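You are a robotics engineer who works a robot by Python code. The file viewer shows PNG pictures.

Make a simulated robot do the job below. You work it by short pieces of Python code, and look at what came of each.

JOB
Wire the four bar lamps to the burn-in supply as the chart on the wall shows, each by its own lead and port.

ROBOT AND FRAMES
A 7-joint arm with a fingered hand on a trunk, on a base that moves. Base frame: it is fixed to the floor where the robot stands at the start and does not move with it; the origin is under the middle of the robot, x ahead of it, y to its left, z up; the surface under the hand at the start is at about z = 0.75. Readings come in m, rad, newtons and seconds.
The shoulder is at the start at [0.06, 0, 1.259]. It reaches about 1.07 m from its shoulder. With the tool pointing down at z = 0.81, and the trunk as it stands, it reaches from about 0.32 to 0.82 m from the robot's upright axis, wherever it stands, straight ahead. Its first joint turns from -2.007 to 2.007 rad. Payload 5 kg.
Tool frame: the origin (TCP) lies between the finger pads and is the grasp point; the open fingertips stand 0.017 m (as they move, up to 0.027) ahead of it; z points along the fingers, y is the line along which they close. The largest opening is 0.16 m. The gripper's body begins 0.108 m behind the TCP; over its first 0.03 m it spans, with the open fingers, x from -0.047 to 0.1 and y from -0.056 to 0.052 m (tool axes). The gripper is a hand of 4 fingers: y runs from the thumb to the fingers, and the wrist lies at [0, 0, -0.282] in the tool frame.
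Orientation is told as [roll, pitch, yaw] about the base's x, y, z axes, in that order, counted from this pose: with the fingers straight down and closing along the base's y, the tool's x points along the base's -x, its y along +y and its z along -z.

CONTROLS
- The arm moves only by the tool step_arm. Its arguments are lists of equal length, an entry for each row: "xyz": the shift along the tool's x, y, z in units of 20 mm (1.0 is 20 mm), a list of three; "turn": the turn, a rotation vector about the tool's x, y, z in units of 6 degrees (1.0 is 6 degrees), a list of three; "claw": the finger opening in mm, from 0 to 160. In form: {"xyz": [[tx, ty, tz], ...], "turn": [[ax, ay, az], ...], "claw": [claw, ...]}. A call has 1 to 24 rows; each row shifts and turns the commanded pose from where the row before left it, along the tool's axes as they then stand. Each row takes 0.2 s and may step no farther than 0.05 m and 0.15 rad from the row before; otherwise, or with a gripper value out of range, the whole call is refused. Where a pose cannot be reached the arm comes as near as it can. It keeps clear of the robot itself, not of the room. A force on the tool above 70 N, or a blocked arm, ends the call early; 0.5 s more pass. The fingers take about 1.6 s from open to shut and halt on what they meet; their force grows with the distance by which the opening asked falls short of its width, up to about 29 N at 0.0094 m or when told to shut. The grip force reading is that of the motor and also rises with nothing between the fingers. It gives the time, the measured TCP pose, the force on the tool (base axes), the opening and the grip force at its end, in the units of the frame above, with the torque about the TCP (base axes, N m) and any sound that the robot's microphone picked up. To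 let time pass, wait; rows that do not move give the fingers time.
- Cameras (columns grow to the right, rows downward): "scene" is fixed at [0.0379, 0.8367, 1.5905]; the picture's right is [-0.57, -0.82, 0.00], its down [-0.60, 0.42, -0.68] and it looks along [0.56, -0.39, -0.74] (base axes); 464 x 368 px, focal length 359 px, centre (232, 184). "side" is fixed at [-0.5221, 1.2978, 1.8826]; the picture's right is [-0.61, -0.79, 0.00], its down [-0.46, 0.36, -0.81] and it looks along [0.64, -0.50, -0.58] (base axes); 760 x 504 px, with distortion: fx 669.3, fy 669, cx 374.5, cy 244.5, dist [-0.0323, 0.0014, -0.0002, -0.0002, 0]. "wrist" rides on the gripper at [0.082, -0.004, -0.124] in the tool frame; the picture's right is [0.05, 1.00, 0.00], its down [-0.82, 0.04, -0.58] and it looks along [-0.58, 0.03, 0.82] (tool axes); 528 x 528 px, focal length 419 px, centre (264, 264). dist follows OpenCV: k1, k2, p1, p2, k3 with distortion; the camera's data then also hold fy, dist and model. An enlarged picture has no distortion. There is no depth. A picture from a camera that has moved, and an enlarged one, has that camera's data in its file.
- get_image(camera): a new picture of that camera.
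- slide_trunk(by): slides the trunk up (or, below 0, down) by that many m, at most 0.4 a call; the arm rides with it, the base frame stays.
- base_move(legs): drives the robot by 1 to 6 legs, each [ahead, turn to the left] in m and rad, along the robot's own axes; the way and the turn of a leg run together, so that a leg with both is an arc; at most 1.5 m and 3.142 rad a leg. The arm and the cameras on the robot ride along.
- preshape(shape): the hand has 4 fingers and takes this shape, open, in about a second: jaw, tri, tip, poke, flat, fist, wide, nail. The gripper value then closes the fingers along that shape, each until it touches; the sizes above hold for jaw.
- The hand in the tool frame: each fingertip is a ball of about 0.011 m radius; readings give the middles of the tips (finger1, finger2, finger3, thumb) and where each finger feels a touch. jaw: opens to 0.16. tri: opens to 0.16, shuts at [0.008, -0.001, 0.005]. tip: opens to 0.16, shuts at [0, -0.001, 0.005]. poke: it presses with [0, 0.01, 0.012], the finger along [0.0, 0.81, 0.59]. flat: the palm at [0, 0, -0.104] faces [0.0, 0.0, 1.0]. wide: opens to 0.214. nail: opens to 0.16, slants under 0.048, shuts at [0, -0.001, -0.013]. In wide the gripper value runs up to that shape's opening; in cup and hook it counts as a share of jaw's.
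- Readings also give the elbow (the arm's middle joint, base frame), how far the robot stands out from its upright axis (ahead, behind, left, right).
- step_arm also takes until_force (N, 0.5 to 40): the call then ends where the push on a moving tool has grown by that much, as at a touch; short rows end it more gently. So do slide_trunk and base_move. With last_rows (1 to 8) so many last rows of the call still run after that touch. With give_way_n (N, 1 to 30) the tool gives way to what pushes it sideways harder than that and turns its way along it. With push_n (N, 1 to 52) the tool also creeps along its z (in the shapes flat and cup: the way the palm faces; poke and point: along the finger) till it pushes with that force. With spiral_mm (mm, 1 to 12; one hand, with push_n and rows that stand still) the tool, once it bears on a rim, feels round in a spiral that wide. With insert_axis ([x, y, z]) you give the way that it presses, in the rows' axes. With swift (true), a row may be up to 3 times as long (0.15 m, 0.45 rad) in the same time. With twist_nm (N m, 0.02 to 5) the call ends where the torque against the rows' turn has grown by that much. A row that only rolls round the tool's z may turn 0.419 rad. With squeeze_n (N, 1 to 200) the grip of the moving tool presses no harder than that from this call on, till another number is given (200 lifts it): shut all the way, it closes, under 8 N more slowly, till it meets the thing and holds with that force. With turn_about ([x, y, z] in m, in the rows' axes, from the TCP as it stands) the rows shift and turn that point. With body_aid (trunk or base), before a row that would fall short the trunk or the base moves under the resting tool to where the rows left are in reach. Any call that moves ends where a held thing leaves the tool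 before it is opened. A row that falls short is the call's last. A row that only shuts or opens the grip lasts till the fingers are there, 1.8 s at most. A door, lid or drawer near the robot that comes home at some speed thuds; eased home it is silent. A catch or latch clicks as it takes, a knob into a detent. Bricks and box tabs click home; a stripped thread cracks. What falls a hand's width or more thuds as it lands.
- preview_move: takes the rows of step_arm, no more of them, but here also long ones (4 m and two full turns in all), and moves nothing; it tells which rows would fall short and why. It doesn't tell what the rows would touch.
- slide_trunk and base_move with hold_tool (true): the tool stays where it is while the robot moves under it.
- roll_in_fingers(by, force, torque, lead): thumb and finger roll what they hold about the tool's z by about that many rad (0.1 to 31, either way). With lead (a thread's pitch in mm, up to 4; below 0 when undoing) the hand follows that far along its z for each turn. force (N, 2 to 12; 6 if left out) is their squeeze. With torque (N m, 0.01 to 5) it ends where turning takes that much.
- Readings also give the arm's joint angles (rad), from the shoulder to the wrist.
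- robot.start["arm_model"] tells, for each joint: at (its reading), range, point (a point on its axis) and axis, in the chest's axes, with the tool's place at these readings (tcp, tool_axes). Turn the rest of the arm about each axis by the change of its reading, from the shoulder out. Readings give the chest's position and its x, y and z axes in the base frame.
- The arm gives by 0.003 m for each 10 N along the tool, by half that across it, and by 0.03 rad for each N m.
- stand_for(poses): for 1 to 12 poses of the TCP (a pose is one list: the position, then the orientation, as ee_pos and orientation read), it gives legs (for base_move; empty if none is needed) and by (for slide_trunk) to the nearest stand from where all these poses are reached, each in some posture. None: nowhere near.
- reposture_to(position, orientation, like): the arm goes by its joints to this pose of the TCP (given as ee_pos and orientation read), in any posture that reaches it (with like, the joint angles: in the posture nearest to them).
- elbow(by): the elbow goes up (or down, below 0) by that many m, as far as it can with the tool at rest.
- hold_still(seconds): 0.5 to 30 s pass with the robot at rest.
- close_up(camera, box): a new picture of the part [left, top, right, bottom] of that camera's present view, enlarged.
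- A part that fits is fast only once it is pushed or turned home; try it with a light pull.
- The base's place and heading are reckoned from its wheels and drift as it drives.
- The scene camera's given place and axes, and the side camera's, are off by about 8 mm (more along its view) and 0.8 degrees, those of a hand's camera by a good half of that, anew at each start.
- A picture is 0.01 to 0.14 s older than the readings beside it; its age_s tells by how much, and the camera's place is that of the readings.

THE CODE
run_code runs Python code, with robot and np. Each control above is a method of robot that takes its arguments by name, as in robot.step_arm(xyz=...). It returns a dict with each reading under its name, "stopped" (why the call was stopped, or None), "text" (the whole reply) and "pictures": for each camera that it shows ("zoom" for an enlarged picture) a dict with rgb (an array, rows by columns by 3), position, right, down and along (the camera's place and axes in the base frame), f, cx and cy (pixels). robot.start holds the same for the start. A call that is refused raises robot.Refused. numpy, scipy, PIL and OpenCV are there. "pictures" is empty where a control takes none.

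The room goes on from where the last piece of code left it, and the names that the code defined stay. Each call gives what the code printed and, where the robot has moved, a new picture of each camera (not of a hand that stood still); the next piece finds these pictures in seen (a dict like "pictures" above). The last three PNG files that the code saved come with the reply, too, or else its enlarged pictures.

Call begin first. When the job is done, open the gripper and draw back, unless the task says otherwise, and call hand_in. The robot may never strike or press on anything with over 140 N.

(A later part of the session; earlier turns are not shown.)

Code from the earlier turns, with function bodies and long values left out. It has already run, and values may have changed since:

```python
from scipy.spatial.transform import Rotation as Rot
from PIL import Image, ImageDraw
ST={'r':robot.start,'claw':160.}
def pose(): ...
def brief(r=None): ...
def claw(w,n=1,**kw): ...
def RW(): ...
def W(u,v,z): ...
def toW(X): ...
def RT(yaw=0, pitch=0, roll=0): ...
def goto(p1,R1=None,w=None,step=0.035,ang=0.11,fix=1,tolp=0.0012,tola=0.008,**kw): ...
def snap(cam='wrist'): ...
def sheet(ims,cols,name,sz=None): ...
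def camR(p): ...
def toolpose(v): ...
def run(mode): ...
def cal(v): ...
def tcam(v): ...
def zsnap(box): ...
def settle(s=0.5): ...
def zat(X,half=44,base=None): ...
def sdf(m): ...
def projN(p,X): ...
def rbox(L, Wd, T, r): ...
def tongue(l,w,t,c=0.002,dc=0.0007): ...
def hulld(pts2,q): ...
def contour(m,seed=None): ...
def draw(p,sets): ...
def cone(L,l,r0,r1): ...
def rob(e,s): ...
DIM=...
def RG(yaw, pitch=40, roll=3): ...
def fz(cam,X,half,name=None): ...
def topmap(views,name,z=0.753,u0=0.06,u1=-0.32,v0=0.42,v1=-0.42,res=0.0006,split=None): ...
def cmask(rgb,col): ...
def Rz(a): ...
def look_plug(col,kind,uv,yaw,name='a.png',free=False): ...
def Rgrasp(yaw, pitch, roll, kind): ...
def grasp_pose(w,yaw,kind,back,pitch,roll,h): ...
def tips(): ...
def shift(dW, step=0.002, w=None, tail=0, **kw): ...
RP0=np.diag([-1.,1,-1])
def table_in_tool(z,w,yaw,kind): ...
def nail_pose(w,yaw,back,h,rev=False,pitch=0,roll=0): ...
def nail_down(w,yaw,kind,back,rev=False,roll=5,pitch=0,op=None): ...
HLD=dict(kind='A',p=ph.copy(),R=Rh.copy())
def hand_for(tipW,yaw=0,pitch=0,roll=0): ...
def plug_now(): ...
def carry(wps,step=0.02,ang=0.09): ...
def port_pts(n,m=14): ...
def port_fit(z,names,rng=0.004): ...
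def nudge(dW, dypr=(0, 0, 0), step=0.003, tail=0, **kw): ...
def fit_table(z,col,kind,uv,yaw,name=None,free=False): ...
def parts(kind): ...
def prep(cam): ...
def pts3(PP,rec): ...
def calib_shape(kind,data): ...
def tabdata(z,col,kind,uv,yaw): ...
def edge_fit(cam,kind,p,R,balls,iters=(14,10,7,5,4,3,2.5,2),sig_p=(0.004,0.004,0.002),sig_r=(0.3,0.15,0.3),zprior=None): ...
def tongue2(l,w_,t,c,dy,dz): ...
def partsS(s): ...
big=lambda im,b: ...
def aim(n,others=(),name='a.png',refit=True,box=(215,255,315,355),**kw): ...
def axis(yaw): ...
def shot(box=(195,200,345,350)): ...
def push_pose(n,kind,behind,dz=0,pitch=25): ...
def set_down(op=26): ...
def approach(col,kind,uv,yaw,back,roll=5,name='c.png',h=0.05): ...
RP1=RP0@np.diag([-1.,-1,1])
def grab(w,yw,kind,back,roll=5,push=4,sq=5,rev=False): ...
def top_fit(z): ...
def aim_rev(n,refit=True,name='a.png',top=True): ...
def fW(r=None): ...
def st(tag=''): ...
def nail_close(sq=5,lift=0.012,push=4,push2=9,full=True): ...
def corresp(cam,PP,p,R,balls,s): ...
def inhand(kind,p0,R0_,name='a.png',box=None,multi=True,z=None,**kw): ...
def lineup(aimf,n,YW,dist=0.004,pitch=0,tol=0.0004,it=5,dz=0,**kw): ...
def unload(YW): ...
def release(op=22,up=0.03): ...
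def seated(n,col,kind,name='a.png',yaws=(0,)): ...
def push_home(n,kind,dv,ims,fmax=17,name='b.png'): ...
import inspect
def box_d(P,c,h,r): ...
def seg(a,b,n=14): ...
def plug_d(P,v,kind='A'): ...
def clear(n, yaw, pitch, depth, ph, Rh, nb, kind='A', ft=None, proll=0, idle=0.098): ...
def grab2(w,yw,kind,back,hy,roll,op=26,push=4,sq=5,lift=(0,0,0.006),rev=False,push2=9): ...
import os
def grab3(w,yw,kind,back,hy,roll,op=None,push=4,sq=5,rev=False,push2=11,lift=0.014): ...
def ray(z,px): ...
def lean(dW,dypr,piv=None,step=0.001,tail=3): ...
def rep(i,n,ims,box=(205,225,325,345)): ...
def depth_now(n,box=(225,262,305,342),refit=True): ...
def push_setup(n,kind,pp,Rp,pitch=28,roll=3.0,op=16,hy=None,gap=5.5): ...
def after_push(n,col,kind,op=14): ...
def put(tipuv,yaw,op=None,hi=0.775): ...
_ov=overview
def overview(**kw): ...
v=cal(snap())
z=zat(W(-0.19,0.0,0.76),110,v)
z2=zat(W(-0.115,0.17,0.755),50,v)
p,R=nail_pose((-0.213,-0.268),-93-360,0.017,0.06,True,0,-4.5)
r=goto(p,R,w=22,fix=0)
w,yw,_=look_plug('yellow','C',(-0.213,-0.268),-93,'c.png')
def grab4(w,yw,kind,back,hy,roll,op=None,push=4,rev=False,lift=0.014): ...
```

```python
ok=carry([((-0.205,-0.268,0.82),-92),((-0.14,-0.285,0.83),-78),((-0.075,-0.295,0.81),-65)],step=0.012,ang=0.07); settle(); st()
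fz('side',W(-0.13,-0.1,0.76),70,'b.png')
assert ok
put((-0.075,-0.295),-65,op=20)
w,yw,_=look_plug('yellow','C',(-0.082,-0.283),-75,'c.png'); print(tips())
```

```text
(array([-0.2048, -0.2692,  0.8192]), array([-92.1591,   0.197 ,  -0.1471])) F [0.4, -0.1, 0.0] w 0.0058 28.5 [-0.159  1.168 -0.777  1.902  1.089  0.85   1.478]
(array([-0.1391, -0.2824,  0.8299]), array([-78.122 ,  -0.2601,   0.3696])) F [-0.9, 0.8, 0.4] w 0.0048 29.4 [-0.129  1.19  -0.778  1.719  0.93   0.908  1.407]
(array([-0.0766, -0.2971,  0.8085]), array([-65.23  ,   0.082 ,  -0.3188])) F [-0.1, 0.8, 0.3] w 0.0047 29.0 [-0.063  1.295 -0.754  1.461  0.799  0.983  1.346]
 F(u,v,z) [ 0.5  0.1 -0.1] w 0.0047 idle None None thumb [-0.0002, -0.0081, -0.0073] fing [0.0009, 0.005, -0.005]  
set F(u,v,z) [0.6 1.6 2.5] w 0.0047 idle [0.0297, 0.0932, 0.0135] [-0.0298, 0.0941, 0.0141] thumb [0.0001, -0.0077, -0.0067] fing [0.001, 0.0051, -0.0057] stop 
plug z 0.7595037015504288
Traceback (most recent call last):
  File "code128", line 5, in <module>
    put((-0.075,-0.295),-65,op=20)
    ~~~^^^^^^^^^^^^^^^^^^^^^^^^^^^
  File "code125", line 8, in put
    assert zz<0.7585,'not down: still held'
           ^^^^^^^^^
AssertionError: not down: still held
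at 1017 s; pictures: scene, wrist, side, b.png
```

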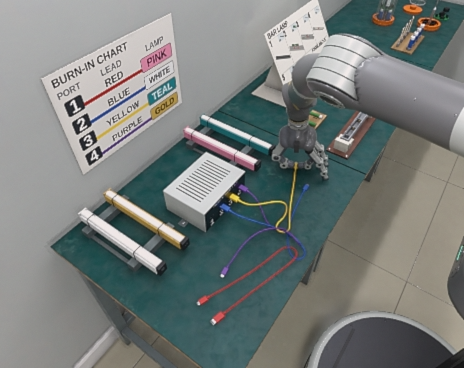

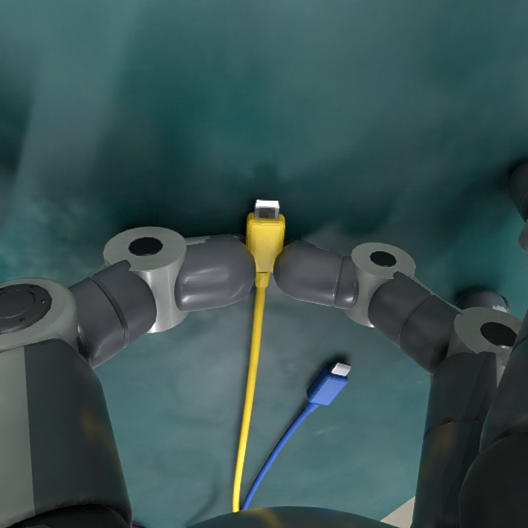

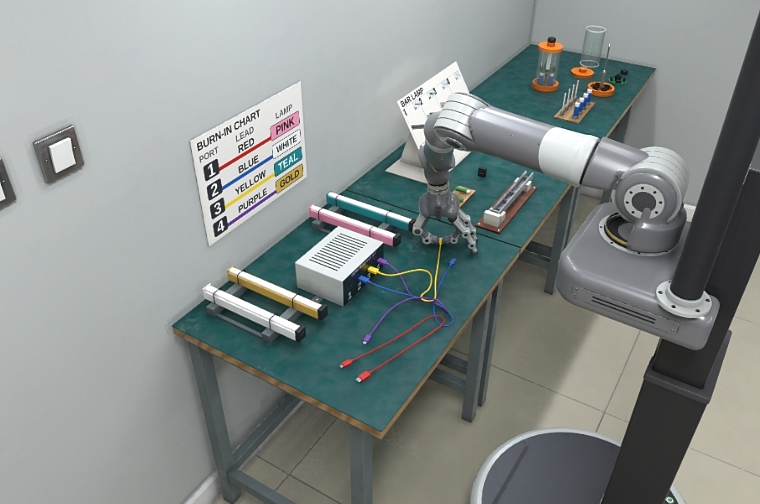

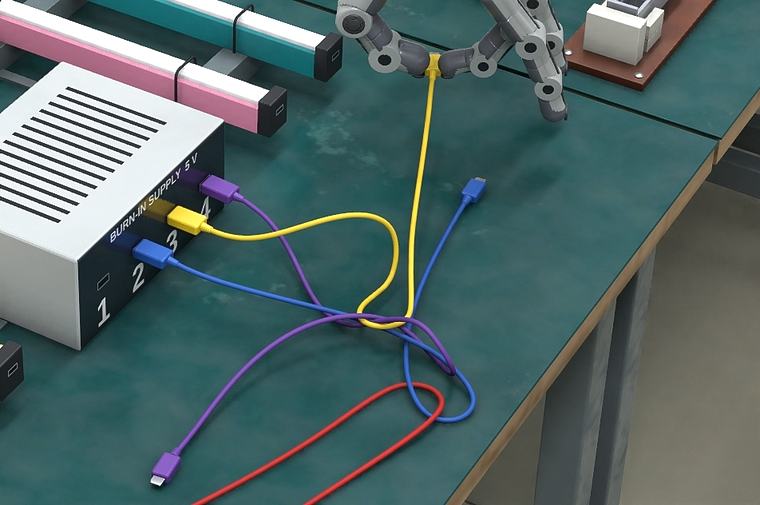

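```python
exec(inspect.getsource(put).replace('4.5+Rot','7.5+Rot'))
put((-0.075,-0.295),-65,op=20,hi=0.763)
w,yw,_=look_plug('yellow','C',(-0.082,-0.283),-75,'c.png'); print(tips())
```

```text
set F(u,v,z) [ 0.7 -0.2  1.6] w 0.0049 idle [0.0297, 0.0941, 0.014] [-0.0297, 0.0943, 0.0136] thumb [0.0005, -0.0075, -0.0074] fing [0.0012, 0.0052, -0.0056] stop 
plug z 0.7570723757626937
yellow C front at [-0.0836 -0.2738  0.754 ] yaw -69.8 tilt [0.0001 0.    ] inliers 175 / 224
[[-0.1847 -0.3519  0.8223]
 [-0.104  -0.2811  0.8057]
 [-0.2101 -0.2985  0.8217]
 [-0.0654 -0.2629  0.8021]]
at 1026 s; pictures: scene, wrist, side, c.png
```

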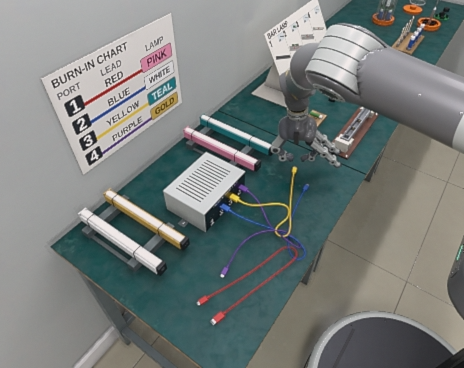

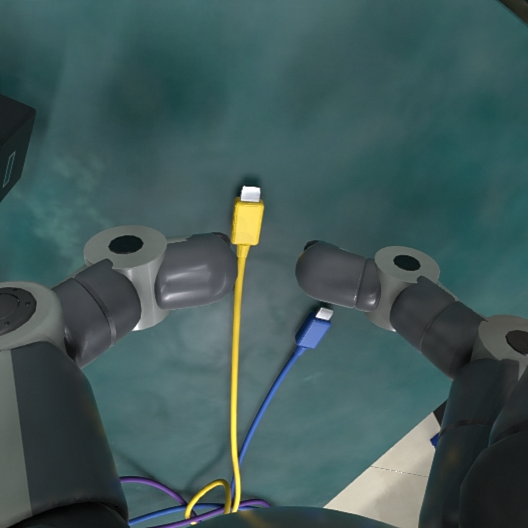

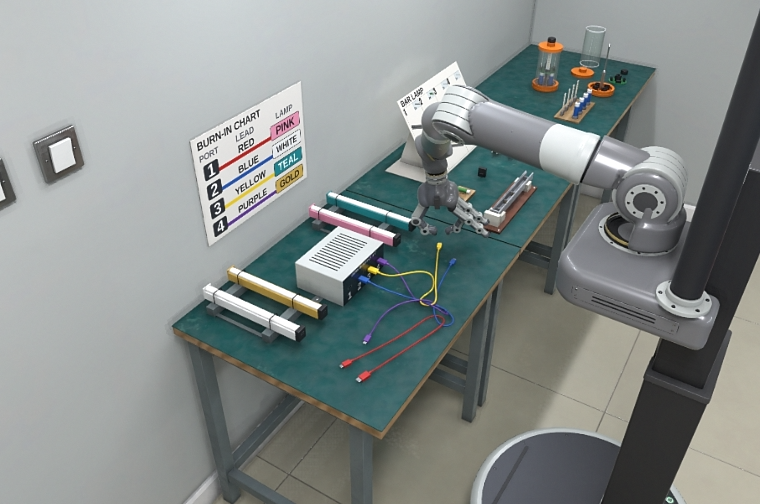

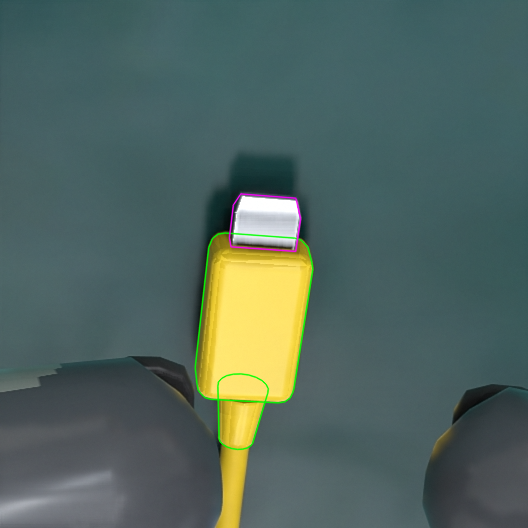

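```python
r=shift([0,0,0.08],0.02)
for y in (-180,-110,-40):
    r=goto(W(-0.20,-0.18,0.97),RT(y,0),w=40,fix=0,step=0.04,ang=0.14); assert not r['stopped']
vs=overview(order=(1,0)); print(ST['r']['joint angles'])
r=goto(W(-0.21,0.02,0.96),RT(0,-20),w=160,fix=0,step=0.045); settle(); v=cal(snap()); z=zat(W(-0.19,0.0,0.76),110,v); Image.fromarray(z['rgb']).save('b.png')
```

```text
[-0.138, 0.438, 0.293, 1.983, -0.367, 1.018, -1.393]
at 1040 s; pictures: scene, wrist, side, map.png, b.png
```

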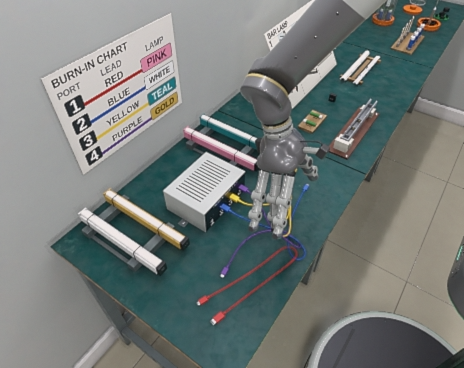

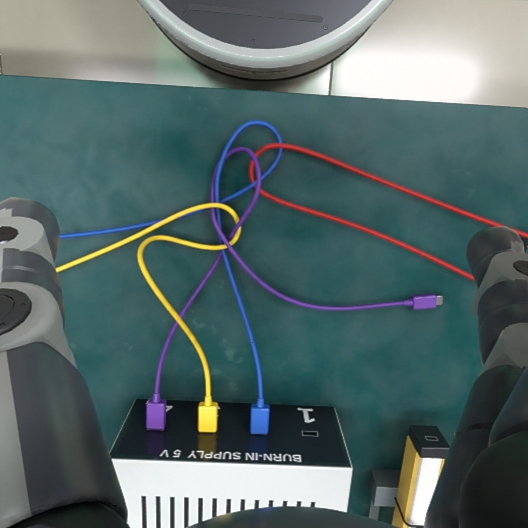

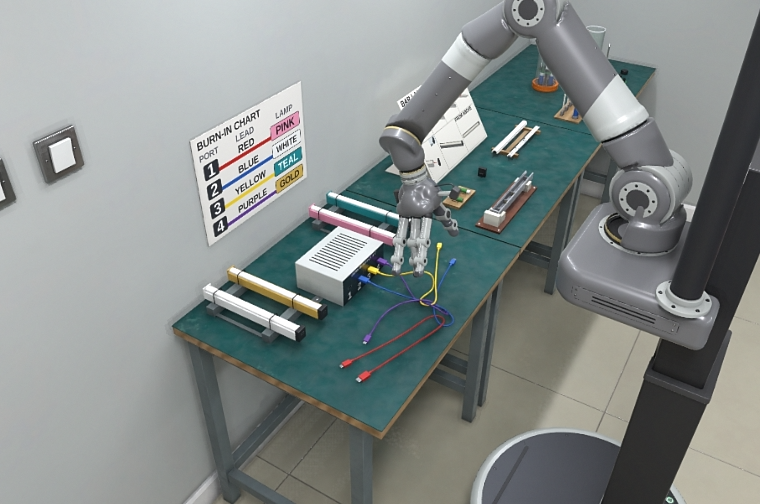

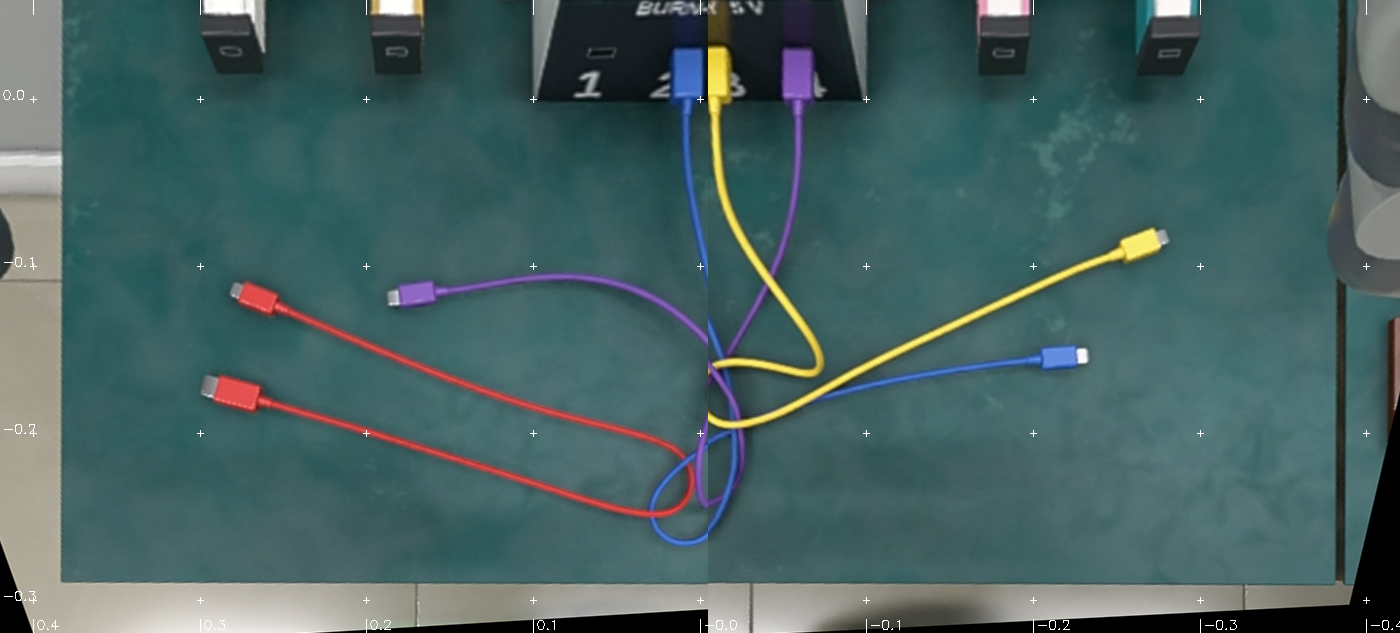

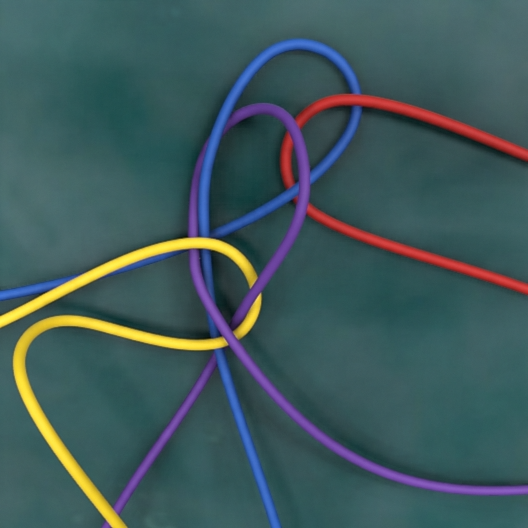

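```python
r=goto(W(-0.18,0.26,0.88),RT(60,0),w=26,fix=0,step=0.04)
w,yw=approach('red','A',(-0.173,0.292),76,0.020,roll=4.5)
grab4(w,yw,'A',0.020,yw,4.5,lift=0.008)
```

```text
red A front at [-0.1726  0.2901  0.7544] yaw 74.6 tilt [-0.0001 -0.0001] inliers 257 / 269
[[-0.3055  0.2761  0.8246]
 [-0.2027  0.2813  0.8142]
 [-0.2917  0.3342  0.8252]
 [-0.1526  0.2688  0.812 ]]
hover F(u,v,z) [-0.4  0.1 -0.7] w 0.0249 idle None None thumb None fing None  
t 1049.9 stop None p [0.331, 0.6583, 0.7556] o [0.075, -0.003, 1.662] F [-0.4, 0.3, 1.1] T [-0.04, -0.08, -0.01] w 0.0246 gf 0.1
    mean force : [-0.69, 0.07, 0.83]
    touch : [None, None, None, [0.0007, -0.0517, -0.0073]]
in hand: front [-20.2  -1.5  -0.1] tip [-29.2  -1.6   0. ] y,p(down+),r(left up+) [-0.1  0.4 -4.5] cost 0.07
pinch spot in tool [-0.2306 -1.4977 -0.1871]
closed 0.7528 F(u,v,z) [-0.5 -0.5  4.2] w 0.0097 idle [0.0297, 0.1002, 0.0115] None thumb [-0.0014, -0.0089, -0.0033] fing [0.001, 0.0077, -0.0038]  
12 N 0.7533 gf 12 F(u,v,z) [-0.5 -0.2  4.9] w 0.0081 idle [0.0303, 0.0968, 0.0124] [-0.0302, 0.0974, 0.012] thumb [-0.0008, -0.0091, -0.0033] fing [-0.0001, 0.0072, -0.0028]  
full 0.7533 gf 29 F(u,v,z) [-0.3 -0.4  5.5] w 0.0066 idle [0.0296, 0.0972, 0.012] [-0.0301, 0.0968, 0.0123] thumb [-0.0012, -0.0094, -0.0016] fing [-0.0005, 0.0085, -0.0024]  
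lifted gf 30 F(u,v,z) [-0.2 -0.1 -0.1] w 0.0057 idle None None thumb [-0.0012, -0.01, -0.0028] fing [-0.0007, 0.007, -0.0016]  
in hand: front [-20.1  -0.8  -0.6] tip [-29.1  -0.8  -0.6] y,p(down+),r(left up+) [-0.1  0.1 -2.9] cost 0.15
[[ 0.0294  0.0949  0.0037]
 [ 0.0003  0.0156 -0.0103]
 [-0.0305  0.0944  0.0045]
 [-0.0008 -0.0171 -0.0134]]
at 1060 s; pictures: scene, wrist, side, c.png, a.png
```

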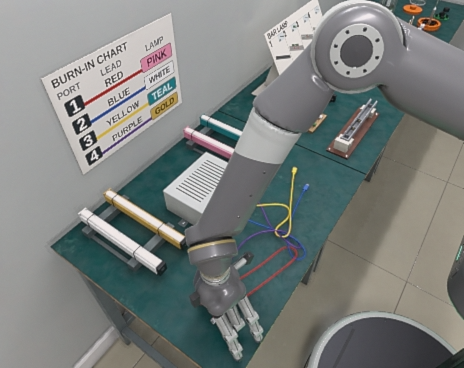

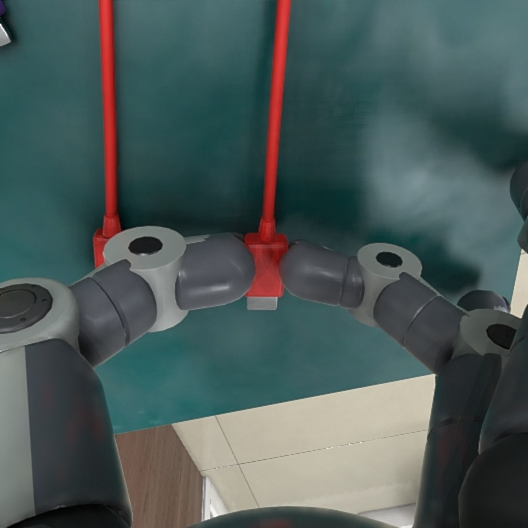

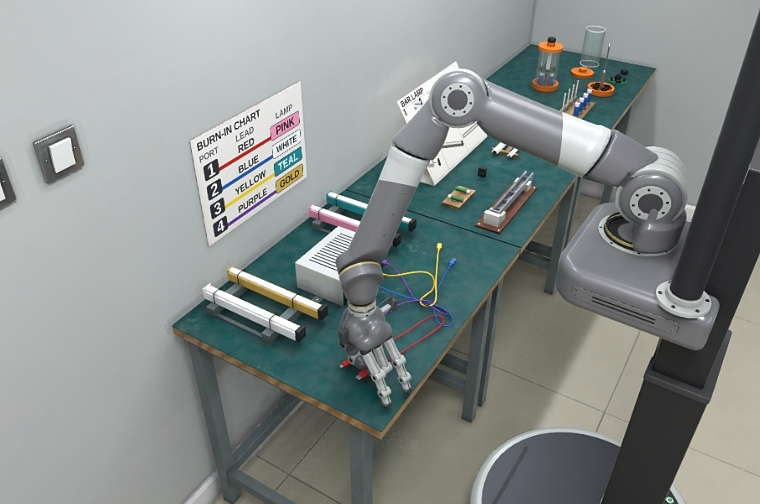

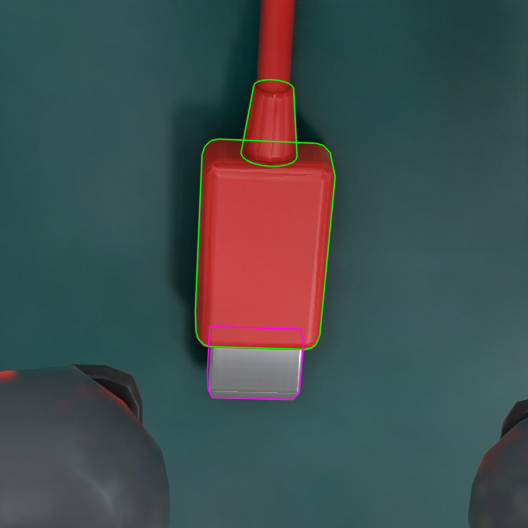

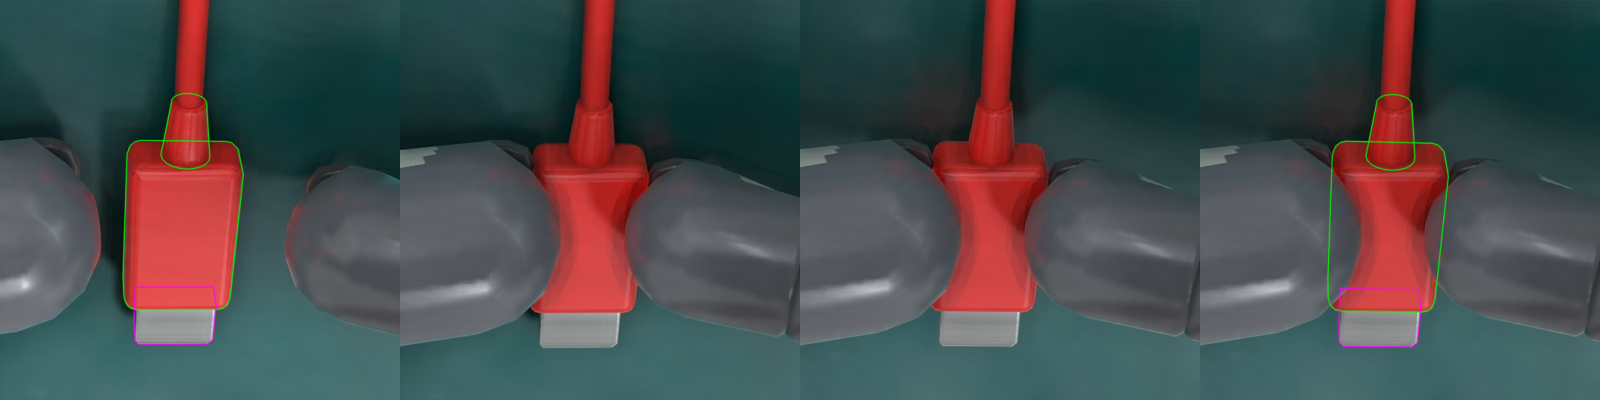

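```python
ok=carry([((-0.20,0.303,0.767),80),((-0.25,0.305,0.767),88)],step=0.008,ang=0.06); assert ok
HLD['p'],HLD['R']=inhand('A',HLD['p'],HLD['R'],name='a.png',multi=False)
for zz in (0.76,):
    r=goto(*hand_for((-0.25,0.305,zz),88),fix=0,step=0.003)
r=shift([0,0,-0.009],0.00075,until_force=2.5); st('set'); print(plug_now()); assert plug_now()[0][2]<0.758
settle(1); r=claw(24,4); r=shift([0,0,0.04],0.006)
w,yw,_=look_plug('red','A',(-0.25,0.296),88,'c.png')
```

```text
(array([-0.2006,  0.3018,  0.7669]), array([79.7196,  0.0663, -0.079 ])) F [-0.1, 0.7, -1.0] w 0.0057 28.6 [-0.311  1.096  0.326  1.778 -0.815  0.483 -1.99 ]
(array([-0.2487,  0.3054,  0.7665]), array([87.7406,  0.0661, -0.2509])) F [0.1, -0.4, 0.5] w 0.0056 28.9 [-0.377  1.061  0.298  1.888 -0.866  0.394 -1.957]
in hand: front [-20.2  -0.8  -0.4] tip [-29.2  -0.8  -0.5] y,p(down+),r(left up+) [ 0.  -0.1 -2.4] cost 0.11
set F(u,v,z) [ 0.2  0.2 -0.1] w 0.0056 idle None None thumb [-0.0007, -0.009, -0.0014] fing [-0.0006, 0.0072, -0.002] stop 
(array([-0.2504,  0.3045,  0.7543]), array([88.2183, -0.1774,  0.2824]))
red A front at [-0.2515  0.2951  0.7544] yaw 88.3 tilt [-0.0001 -0.    ] inliers 249 / 262
at 1071 s; pictures: scene, wrist, side, a.png, c.png
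```

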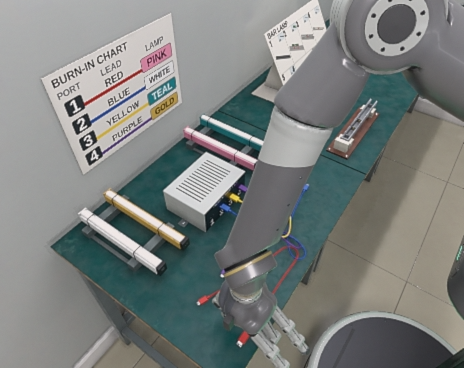

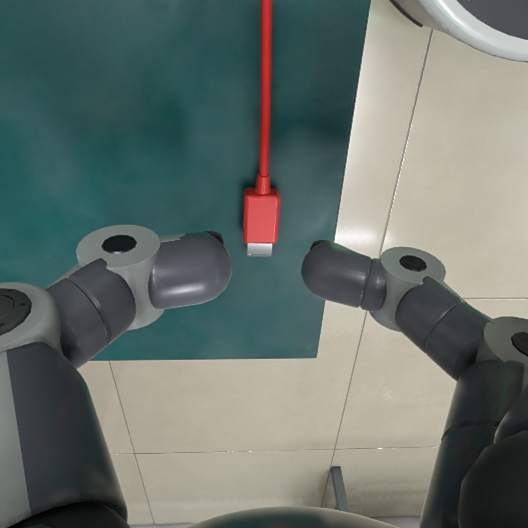

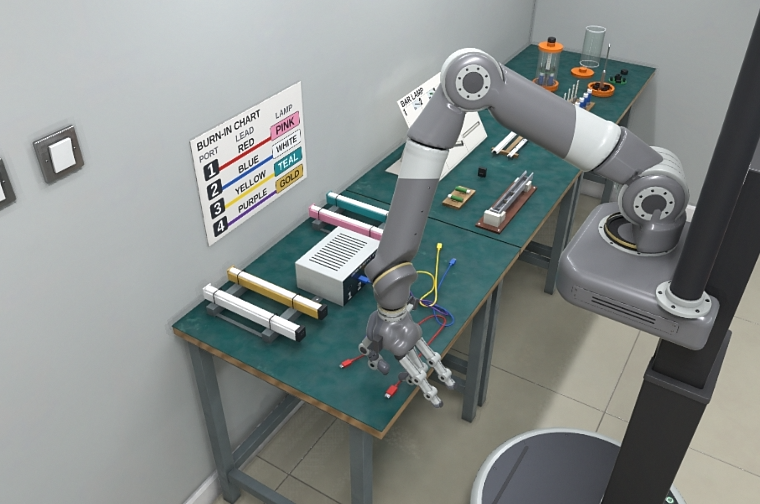

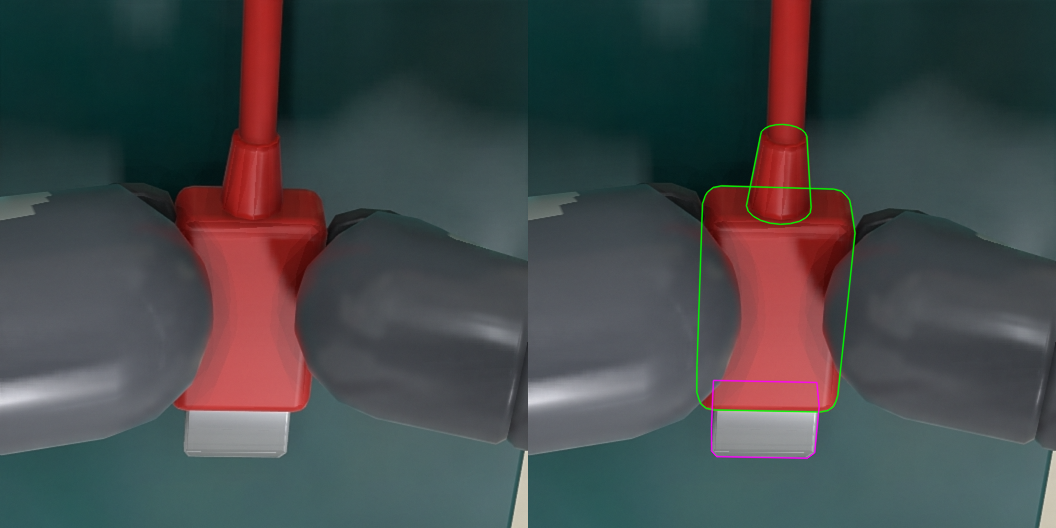

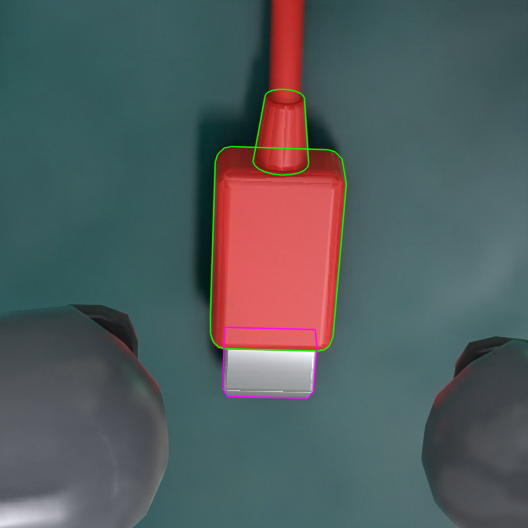

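```python
r=shift([0,0,0.08],0.02)
r=goto(W(-0.19,0.05,0.95),RT(0,0),w=22,fix=0,step=0.04,ang=0.14)
r=goto(W(-0.16,-0.20,0.90),RT(-85,0),w=22,fix=0,step=0.04,ang=0.14)
w,yw=approach('blue','C',(-0.154,-0.226),-88,0.0165,roll=6)
grab4(w,yw,'C',0.0165,yw,6,push=6)
```

```text
blue C front at [-0.154  -0.2265  0.754 ] yaw -85.3 tilt [-0.0001 -0.0001] inliers 204 / 221
[[-0.034  -0.1709  0.8287]
 [-0.1339 -0.2047  0.8143]
 [-0.0324 -0.2299  0.8292]
 [-0.1819 -0.2069  0.8116]]
hover F(u,v,z) [ 0.2 -0.1 -0.3] w 0.0186 idle None None thumb None fing None  
t 1086.5 stop None p [0.5238, 0.2202, 0.7519] o [0.101, 0.002, -1.134] F [-0.3, -0.4, 2.1] T [-0.02, -0.01, 0.02] w 0.0204 gf 0.0
    mean force : [0.52, -0.03, 1.46]
    touch : [None, None, None, [-0.0002, -0.0238, -0.0019]]
in hand: front [-16.9  -1.7  -3.3] tip [-23.3  -1.7  -3.3] y,p(down+),r(left up+) [ 0.1 -0.6 -5.8] cost 0.10
pinch spot in tool [-0.4403 -1.7358 -3.0797]
closed 0.7485 F(u,v,z) [-1.  -0.7  4. ] w 0.0086 idle None None thumb [-0.0003, -0.0142, -0.0061] fing [-0.0002, 0.0043, -0.0079]  
12 N 0.7486 gf 5 F(u,v,z) [-1.4 -0.6  5.5] w 0.0085 idle None None thumb [-0.0001, -0.0139, -0.0059] fing [0.0004, 0.0058, -0.0076]  
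full 0.7486 gf 5 F(u,v,z) [-1.3 -0.6  5.1] w 0.0085 idle None None thumb [0.0003, -0.014, -0.0063] fing [-0.0001, 0.0049, -0.0079]  
lifted gf 28 F(u,v,z) [ 0.1  0.1 -0. ] w 0.0008 idle None None thumb [0.0004, -0.0085, -0.0012] fing [0.0006, 0.0052, -0.0009]  
in hand: front [-16.   -2.2  -0.5] tip [-22.4  -2.2  -0.6] y,p(down+),r(left up+) [-0.4 -0.8 -5. ] cost 0.13
[[ 0.0294  0.0958  0.0032]
 [ 0.0001  0.0114 -0.0117]
 [-0.0298  0.0958  0.0036]
 [-0.0007 -0.0164 -0.0131]]
at 1096 s; pictures: scene, wrist, side, c.png, a.png
```

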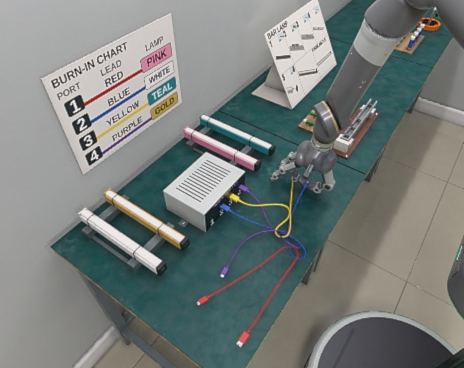

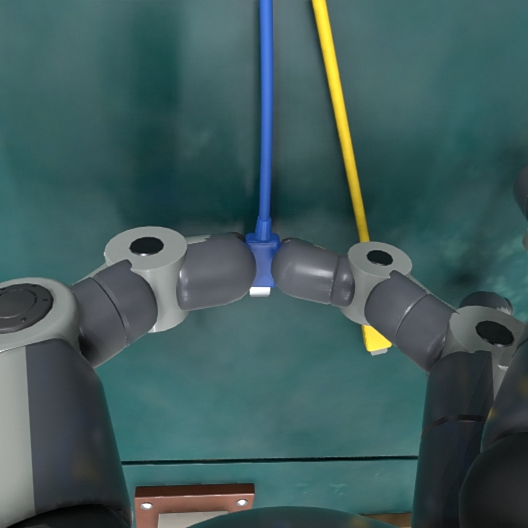

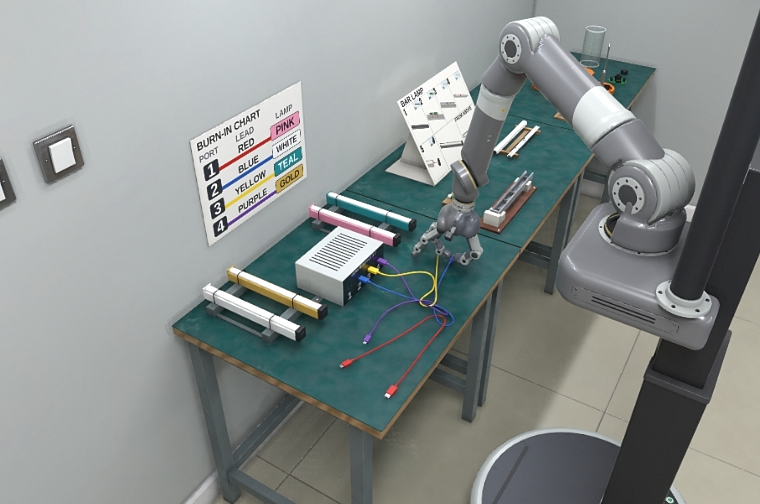

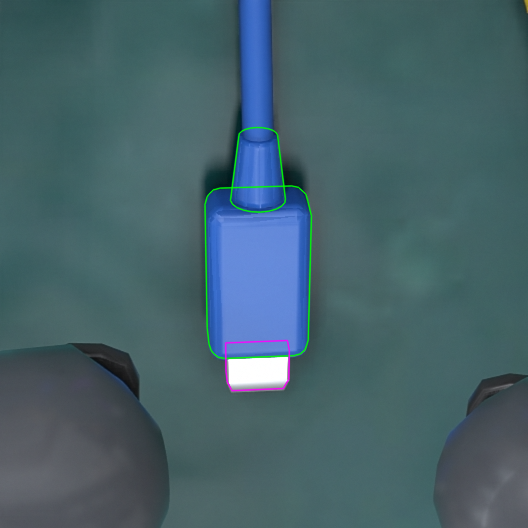

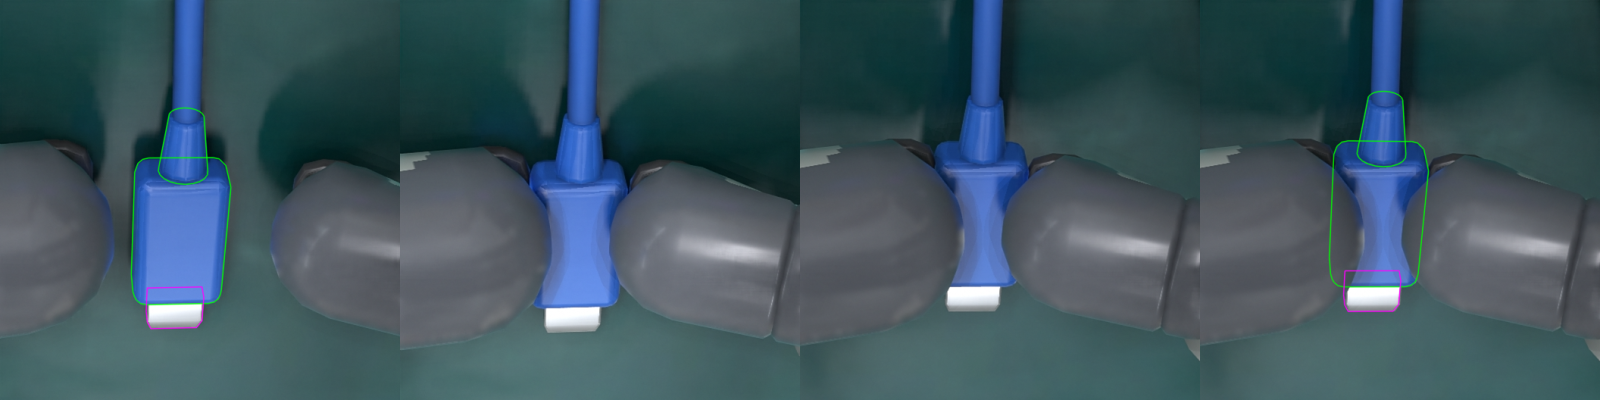

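```python
put((-0.185,-0.25),-95,op=19,hi=0.768)
w,yw,_=look_plug('blue','C',(-0.185,-0.243),-92,'c.png'); print(tips())
grab4(w,yw,'C',0.0165,yw,6.5,push=3)
```

```text
set F(u,v,z) [-0.5 -0.6  1.4] w 0.0009 idle None [-0.0295, 0.0947, 0.0115] thumb [-0.0003, -0.0085, -0.001] fing [0.0001, 0.0045, -0.0008] stop 
plug z 0.7566366411277297
blue C front at [-0.1857 -0.2445  0.754 ] yaw -94.3 tilt [-0. -0.] inliers 208 / 220
[[-0.059  -0.2106  0.8278]
 [-0.1638 -0.232   0.8095]
 [-0.0651 -0.2702  0.8261]
 [-0.207  -0.2269  0.8067]]
hover F(u,v,z) [-0.3  0.6  0.7] w 0.0205 idle None None thumb None fing None  
t 1112.8 stop None p [0.5007, 0.1917, 0.7511] o [0.117, -0.004, -1.289] F [1.1, 0.7, 2.1] T [-0.03, 0.02, 0.02] w 0.0208 gf 0.1
    mean force : [1.12, 0.06, 1.63]
    touch : [None, None, None, [0.0006, -0.0253, -0.002]]
in hand: front [-17.8  -1.4  -3.2] tip [-24.2  -1.4  -3.2] y,p(down+),r(left up+) [ 0.   0.1 -7.2] cost 0.13
pinch spot in tool [-1.3472 -1.4273 -3.2622]
closed 0.7502 F(u,v,z) [0.1 0.4 2.2] w 0.0066 idle None [-0.0304, 0.1049, 0.0054] thumb [0.0005, -0.0085, -0.0076] fing [0.0001, 0.0051, -0.0054]  
12 N 0.7505 gf 5 F(u,v,z) [0.6 0.4 4. ] w 0.007 idle None None thumb [0.0, -0.0083, -0.0071] fing [-0.0019, 0.0051, -0.004]  
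full 0.7505 gf 5 F(u,v,z) [0.3 0.2 3.5] w 0.0069 idle None None thumb [0.0003, -0.0082, -0.0064] fing [-0.0009, 0.0055, -0.0057]  
lifted gf 29 F(u,v,z) [-0.1  0.2 -0. ] w 0.002 idle None None thumb [-0.0003, -0.0079, -0.0015] fing [0.0, 0.0049, -0.0017]  
in hand: front [-16.4  -1.7  -0.4] tip [-22.8  -1.7  -0.4] y,p(down+),r(left up+) [-0.2 -0.7 -4.1] cost 0.11
[[ 0.0299  0.0961  0.0046]
 [-0.0003  0.0122 -0.0108]
 [-0.0309  0.0955  0.0036]
 [-0.0001 -0.016  -0.0139]]
at 1125 s; pictures: scene, wrist, side, c.png, a.png
```

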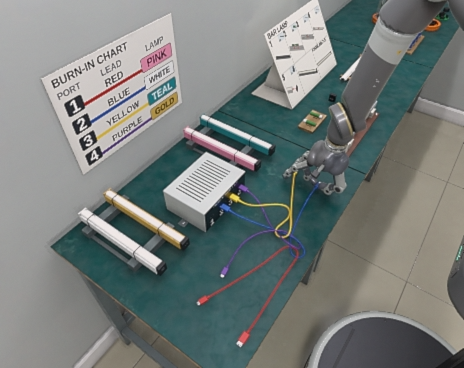

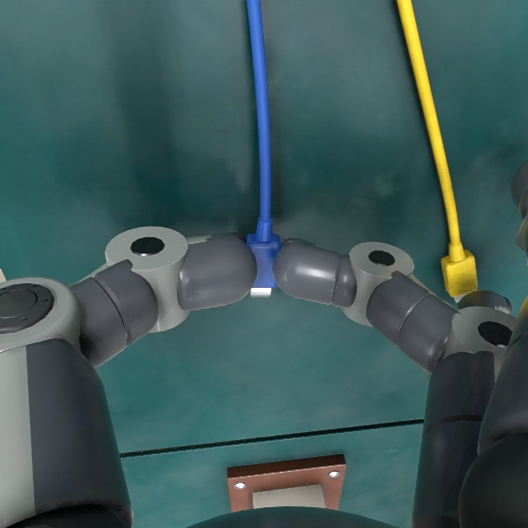

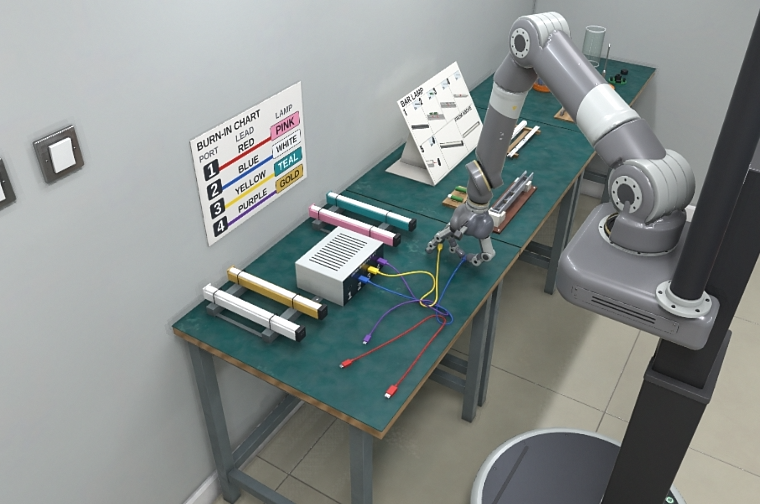

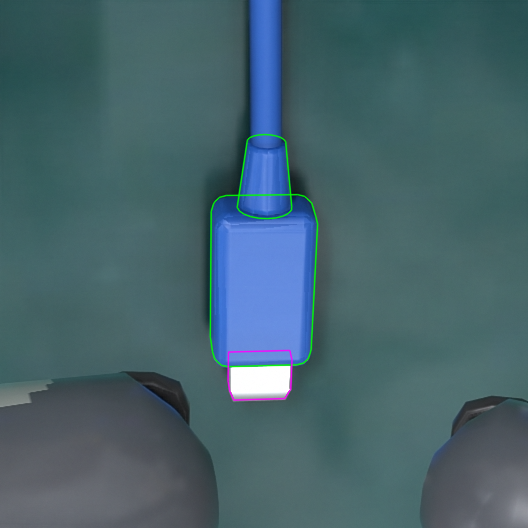

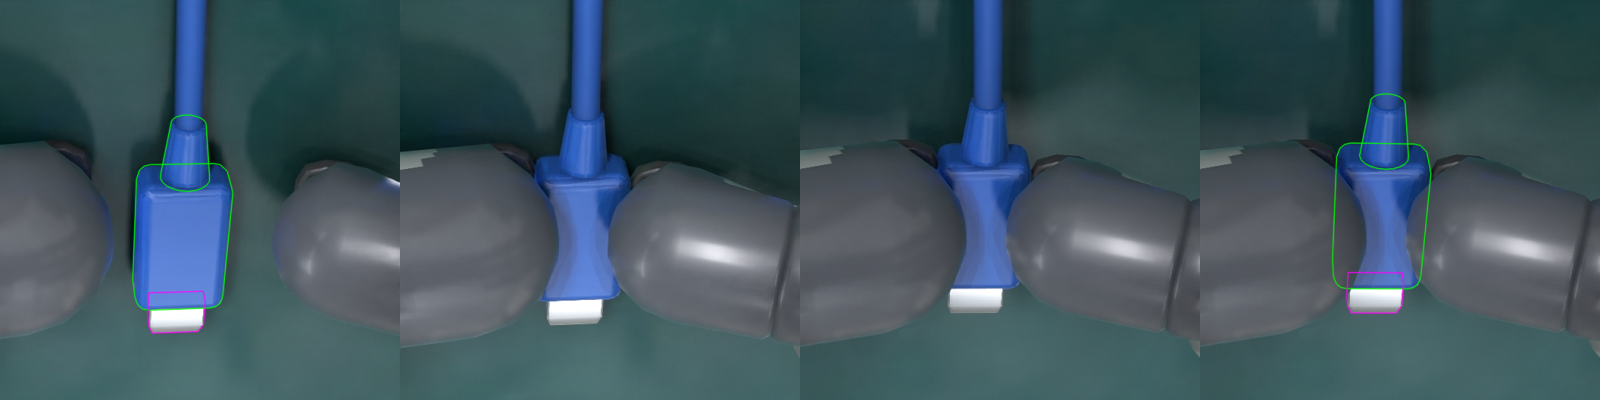

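```python
ok=carry([((-0.22,-0.29,0.785),-100),((-0.25,-0.32,0.80),-105)],step=0.008,ang=0.06); settle(); st()
z=fz('side',W(-0.2,-0.05,0.77),60,'b.png')
```

```text
(array([-0.2214, -0.2889,  0.7863]), array([-99.8204,   0.2365,   0.1005])) F [0.2, -0.3, -0.7] w 0.0018 29.4 [ 0.571  0.976  0.002  1.927  0.185  0.213 -0.714]
(array([-0.248 , -0.3201,  0.8016]), array([-105.1462,    0.0064,   -0.1278])) F [-1.2, 0.2, 0.4] w 0.0018 28.9 [ 0.641  0.937 -0.01   1.953  0.192  0.229 -0.712]
 F(u,v,z) [-0.   0.4 -0.4] w 0.0018 idle None None thumb [0.0003, -0.0076, -0.0017] fing [-0.0002, 0.0052, -0.0023]
at 1129 s; pictures: scene, wrist, side, b.png
```

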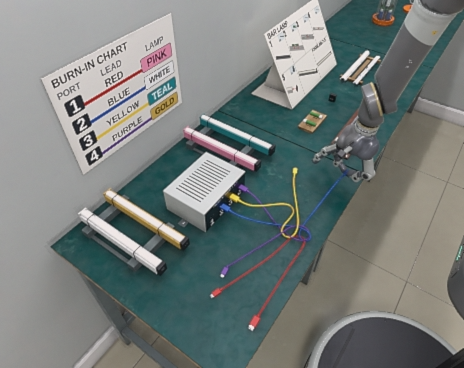

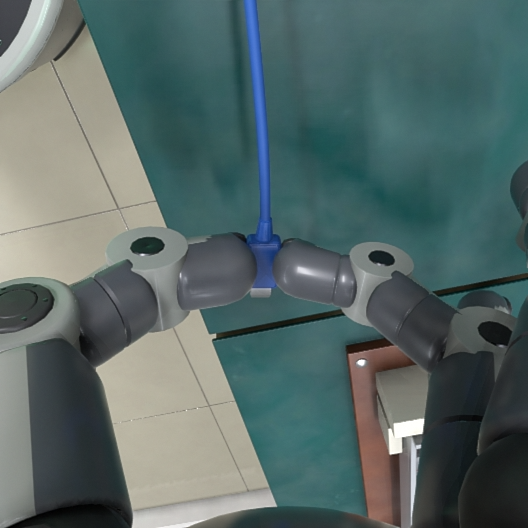

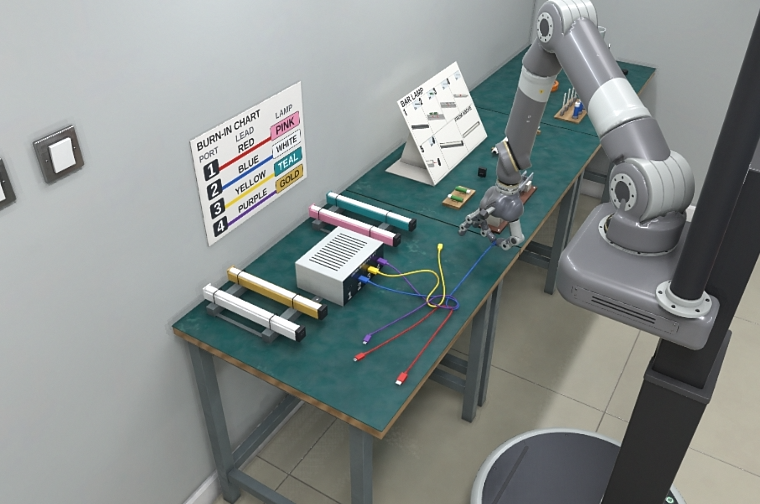

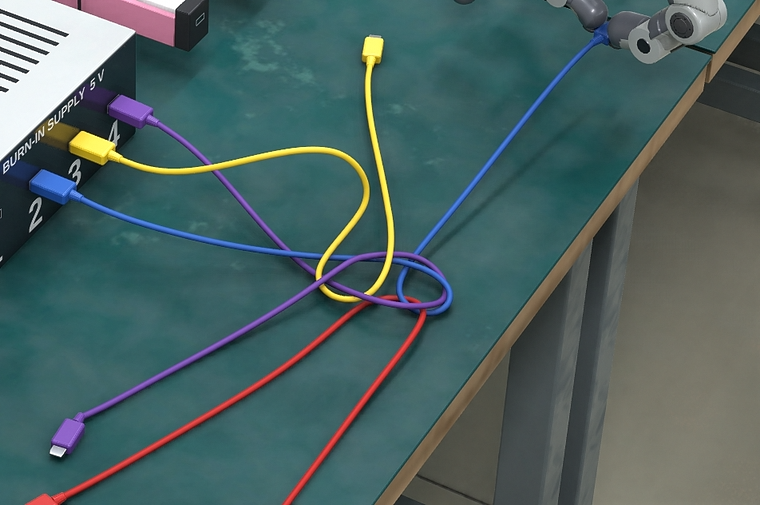

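```python
r=ST['r']; print('robot axis in W',toW(list(r['robot x, y, heading'][:2])+[0]),'chest',toW(r['chest position']),r['stands out'],r['trunk travel left (down, up)'])
path=[((-0.31,-0.27,0.85),-125),((-0.36,-0.17,0.90),-150),((-0.375,-0.05,0.93),-175),((-0.37,0.08,0.93),-200),((-0.33,0.20,0.90),-230),((-0.26,0.30,0.85),-260),((-0.19,0.34,0.80),-280)]
p,R=pose(); X=[];T=[]
for t,y in path:
    p1,R1=hand_for(t,y); X.append((R.T@(p1-p)/0.02).tolist()); T.append((np.degrees(Rot.from_matrix(R.T@R1).as_rotvec())/6).tolist()); p,R=p1,R1
print(robot.preview_move(xyz=X,turn=T,claw=[0]*len(X))['text'])
```

```text
robot axis in W [-0.6871 -0.0005  0.    ] chest [-0.6885  0.0001  1.2558] [0.571, 0.302, 0.345, 0.351] [-0.865, 0.125]
would fall short: row 3, 4 (row 3: joint 4 at its end (1 is at the shoulder); short by 0.069 m and 0.244 rad; another posture of the arm reaches the last pose; with body_aid the robot looks for a place from which the rows are in reach)
fingertips at the last pose, as now bent (base frame): [[0.21, 0.651, 0.801], [0.287, 0.696, 0.809], [0.198, 0.71, 0.8], [0.315, 0.701, 0.809]]
at 1129 s; pictures: scene, wrist, side
```

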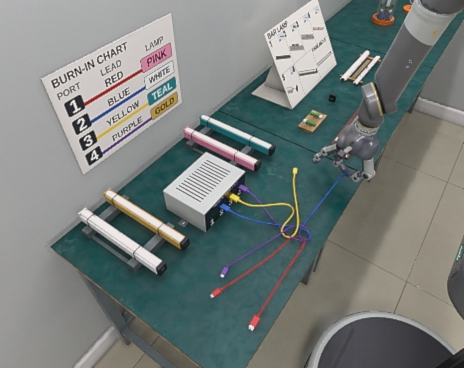

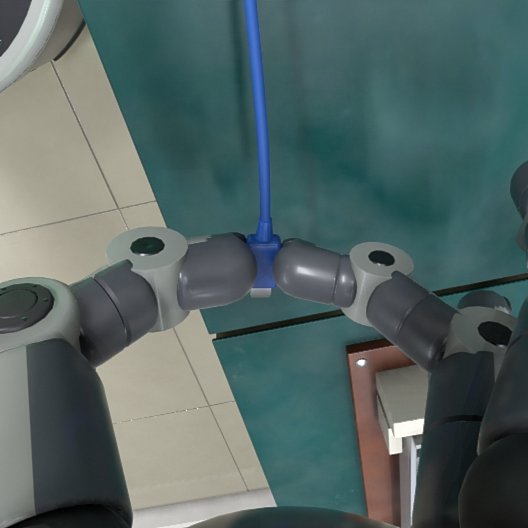

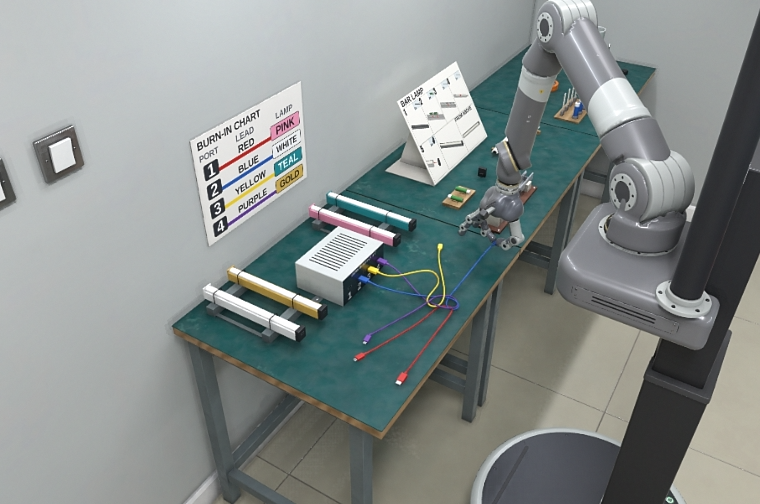

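```python
def prev(path):
    p,R=pose(); X=[];T=[]
    for t,y in path:
        p1,R1=hand_for(t,y); X.append((R.T@(p1-p)/0.02).tolist()); T.append((np.degrees(Rot.from_matrix(R.T@R1).as_rotvec())/6).tolist()); p,R=p1,R1
    print(robot.preview_move(xyz=X,turn=T,claw=[0]*len(X))['text'].split('\n')[0])
for um,zm in ((-0.345,0.85),(-0.33,0.87),(-0.315,0.89),(-0.30,0.92)):
    path=[((-0.30,-0.28,0.83),-122),((um,-0.17,zm),-150),((um,-0.05,zm),-180),((um,0.07,zm),-212),((-0.30,0.18,zm-0.01),-245),((-0.23,0.245,0.84),-268),((-0.18,0.27,0.80),-280)]
    print(um,zm); prev(path)
```

```text
-0.345 0.85
every row is in reach
-0.33 0.87
every row is in reach
-0.315 0.89
every row is in reach
-0.3 0.92
every row is in reach
at 1129 s; pictures: scene, wrist, side
```

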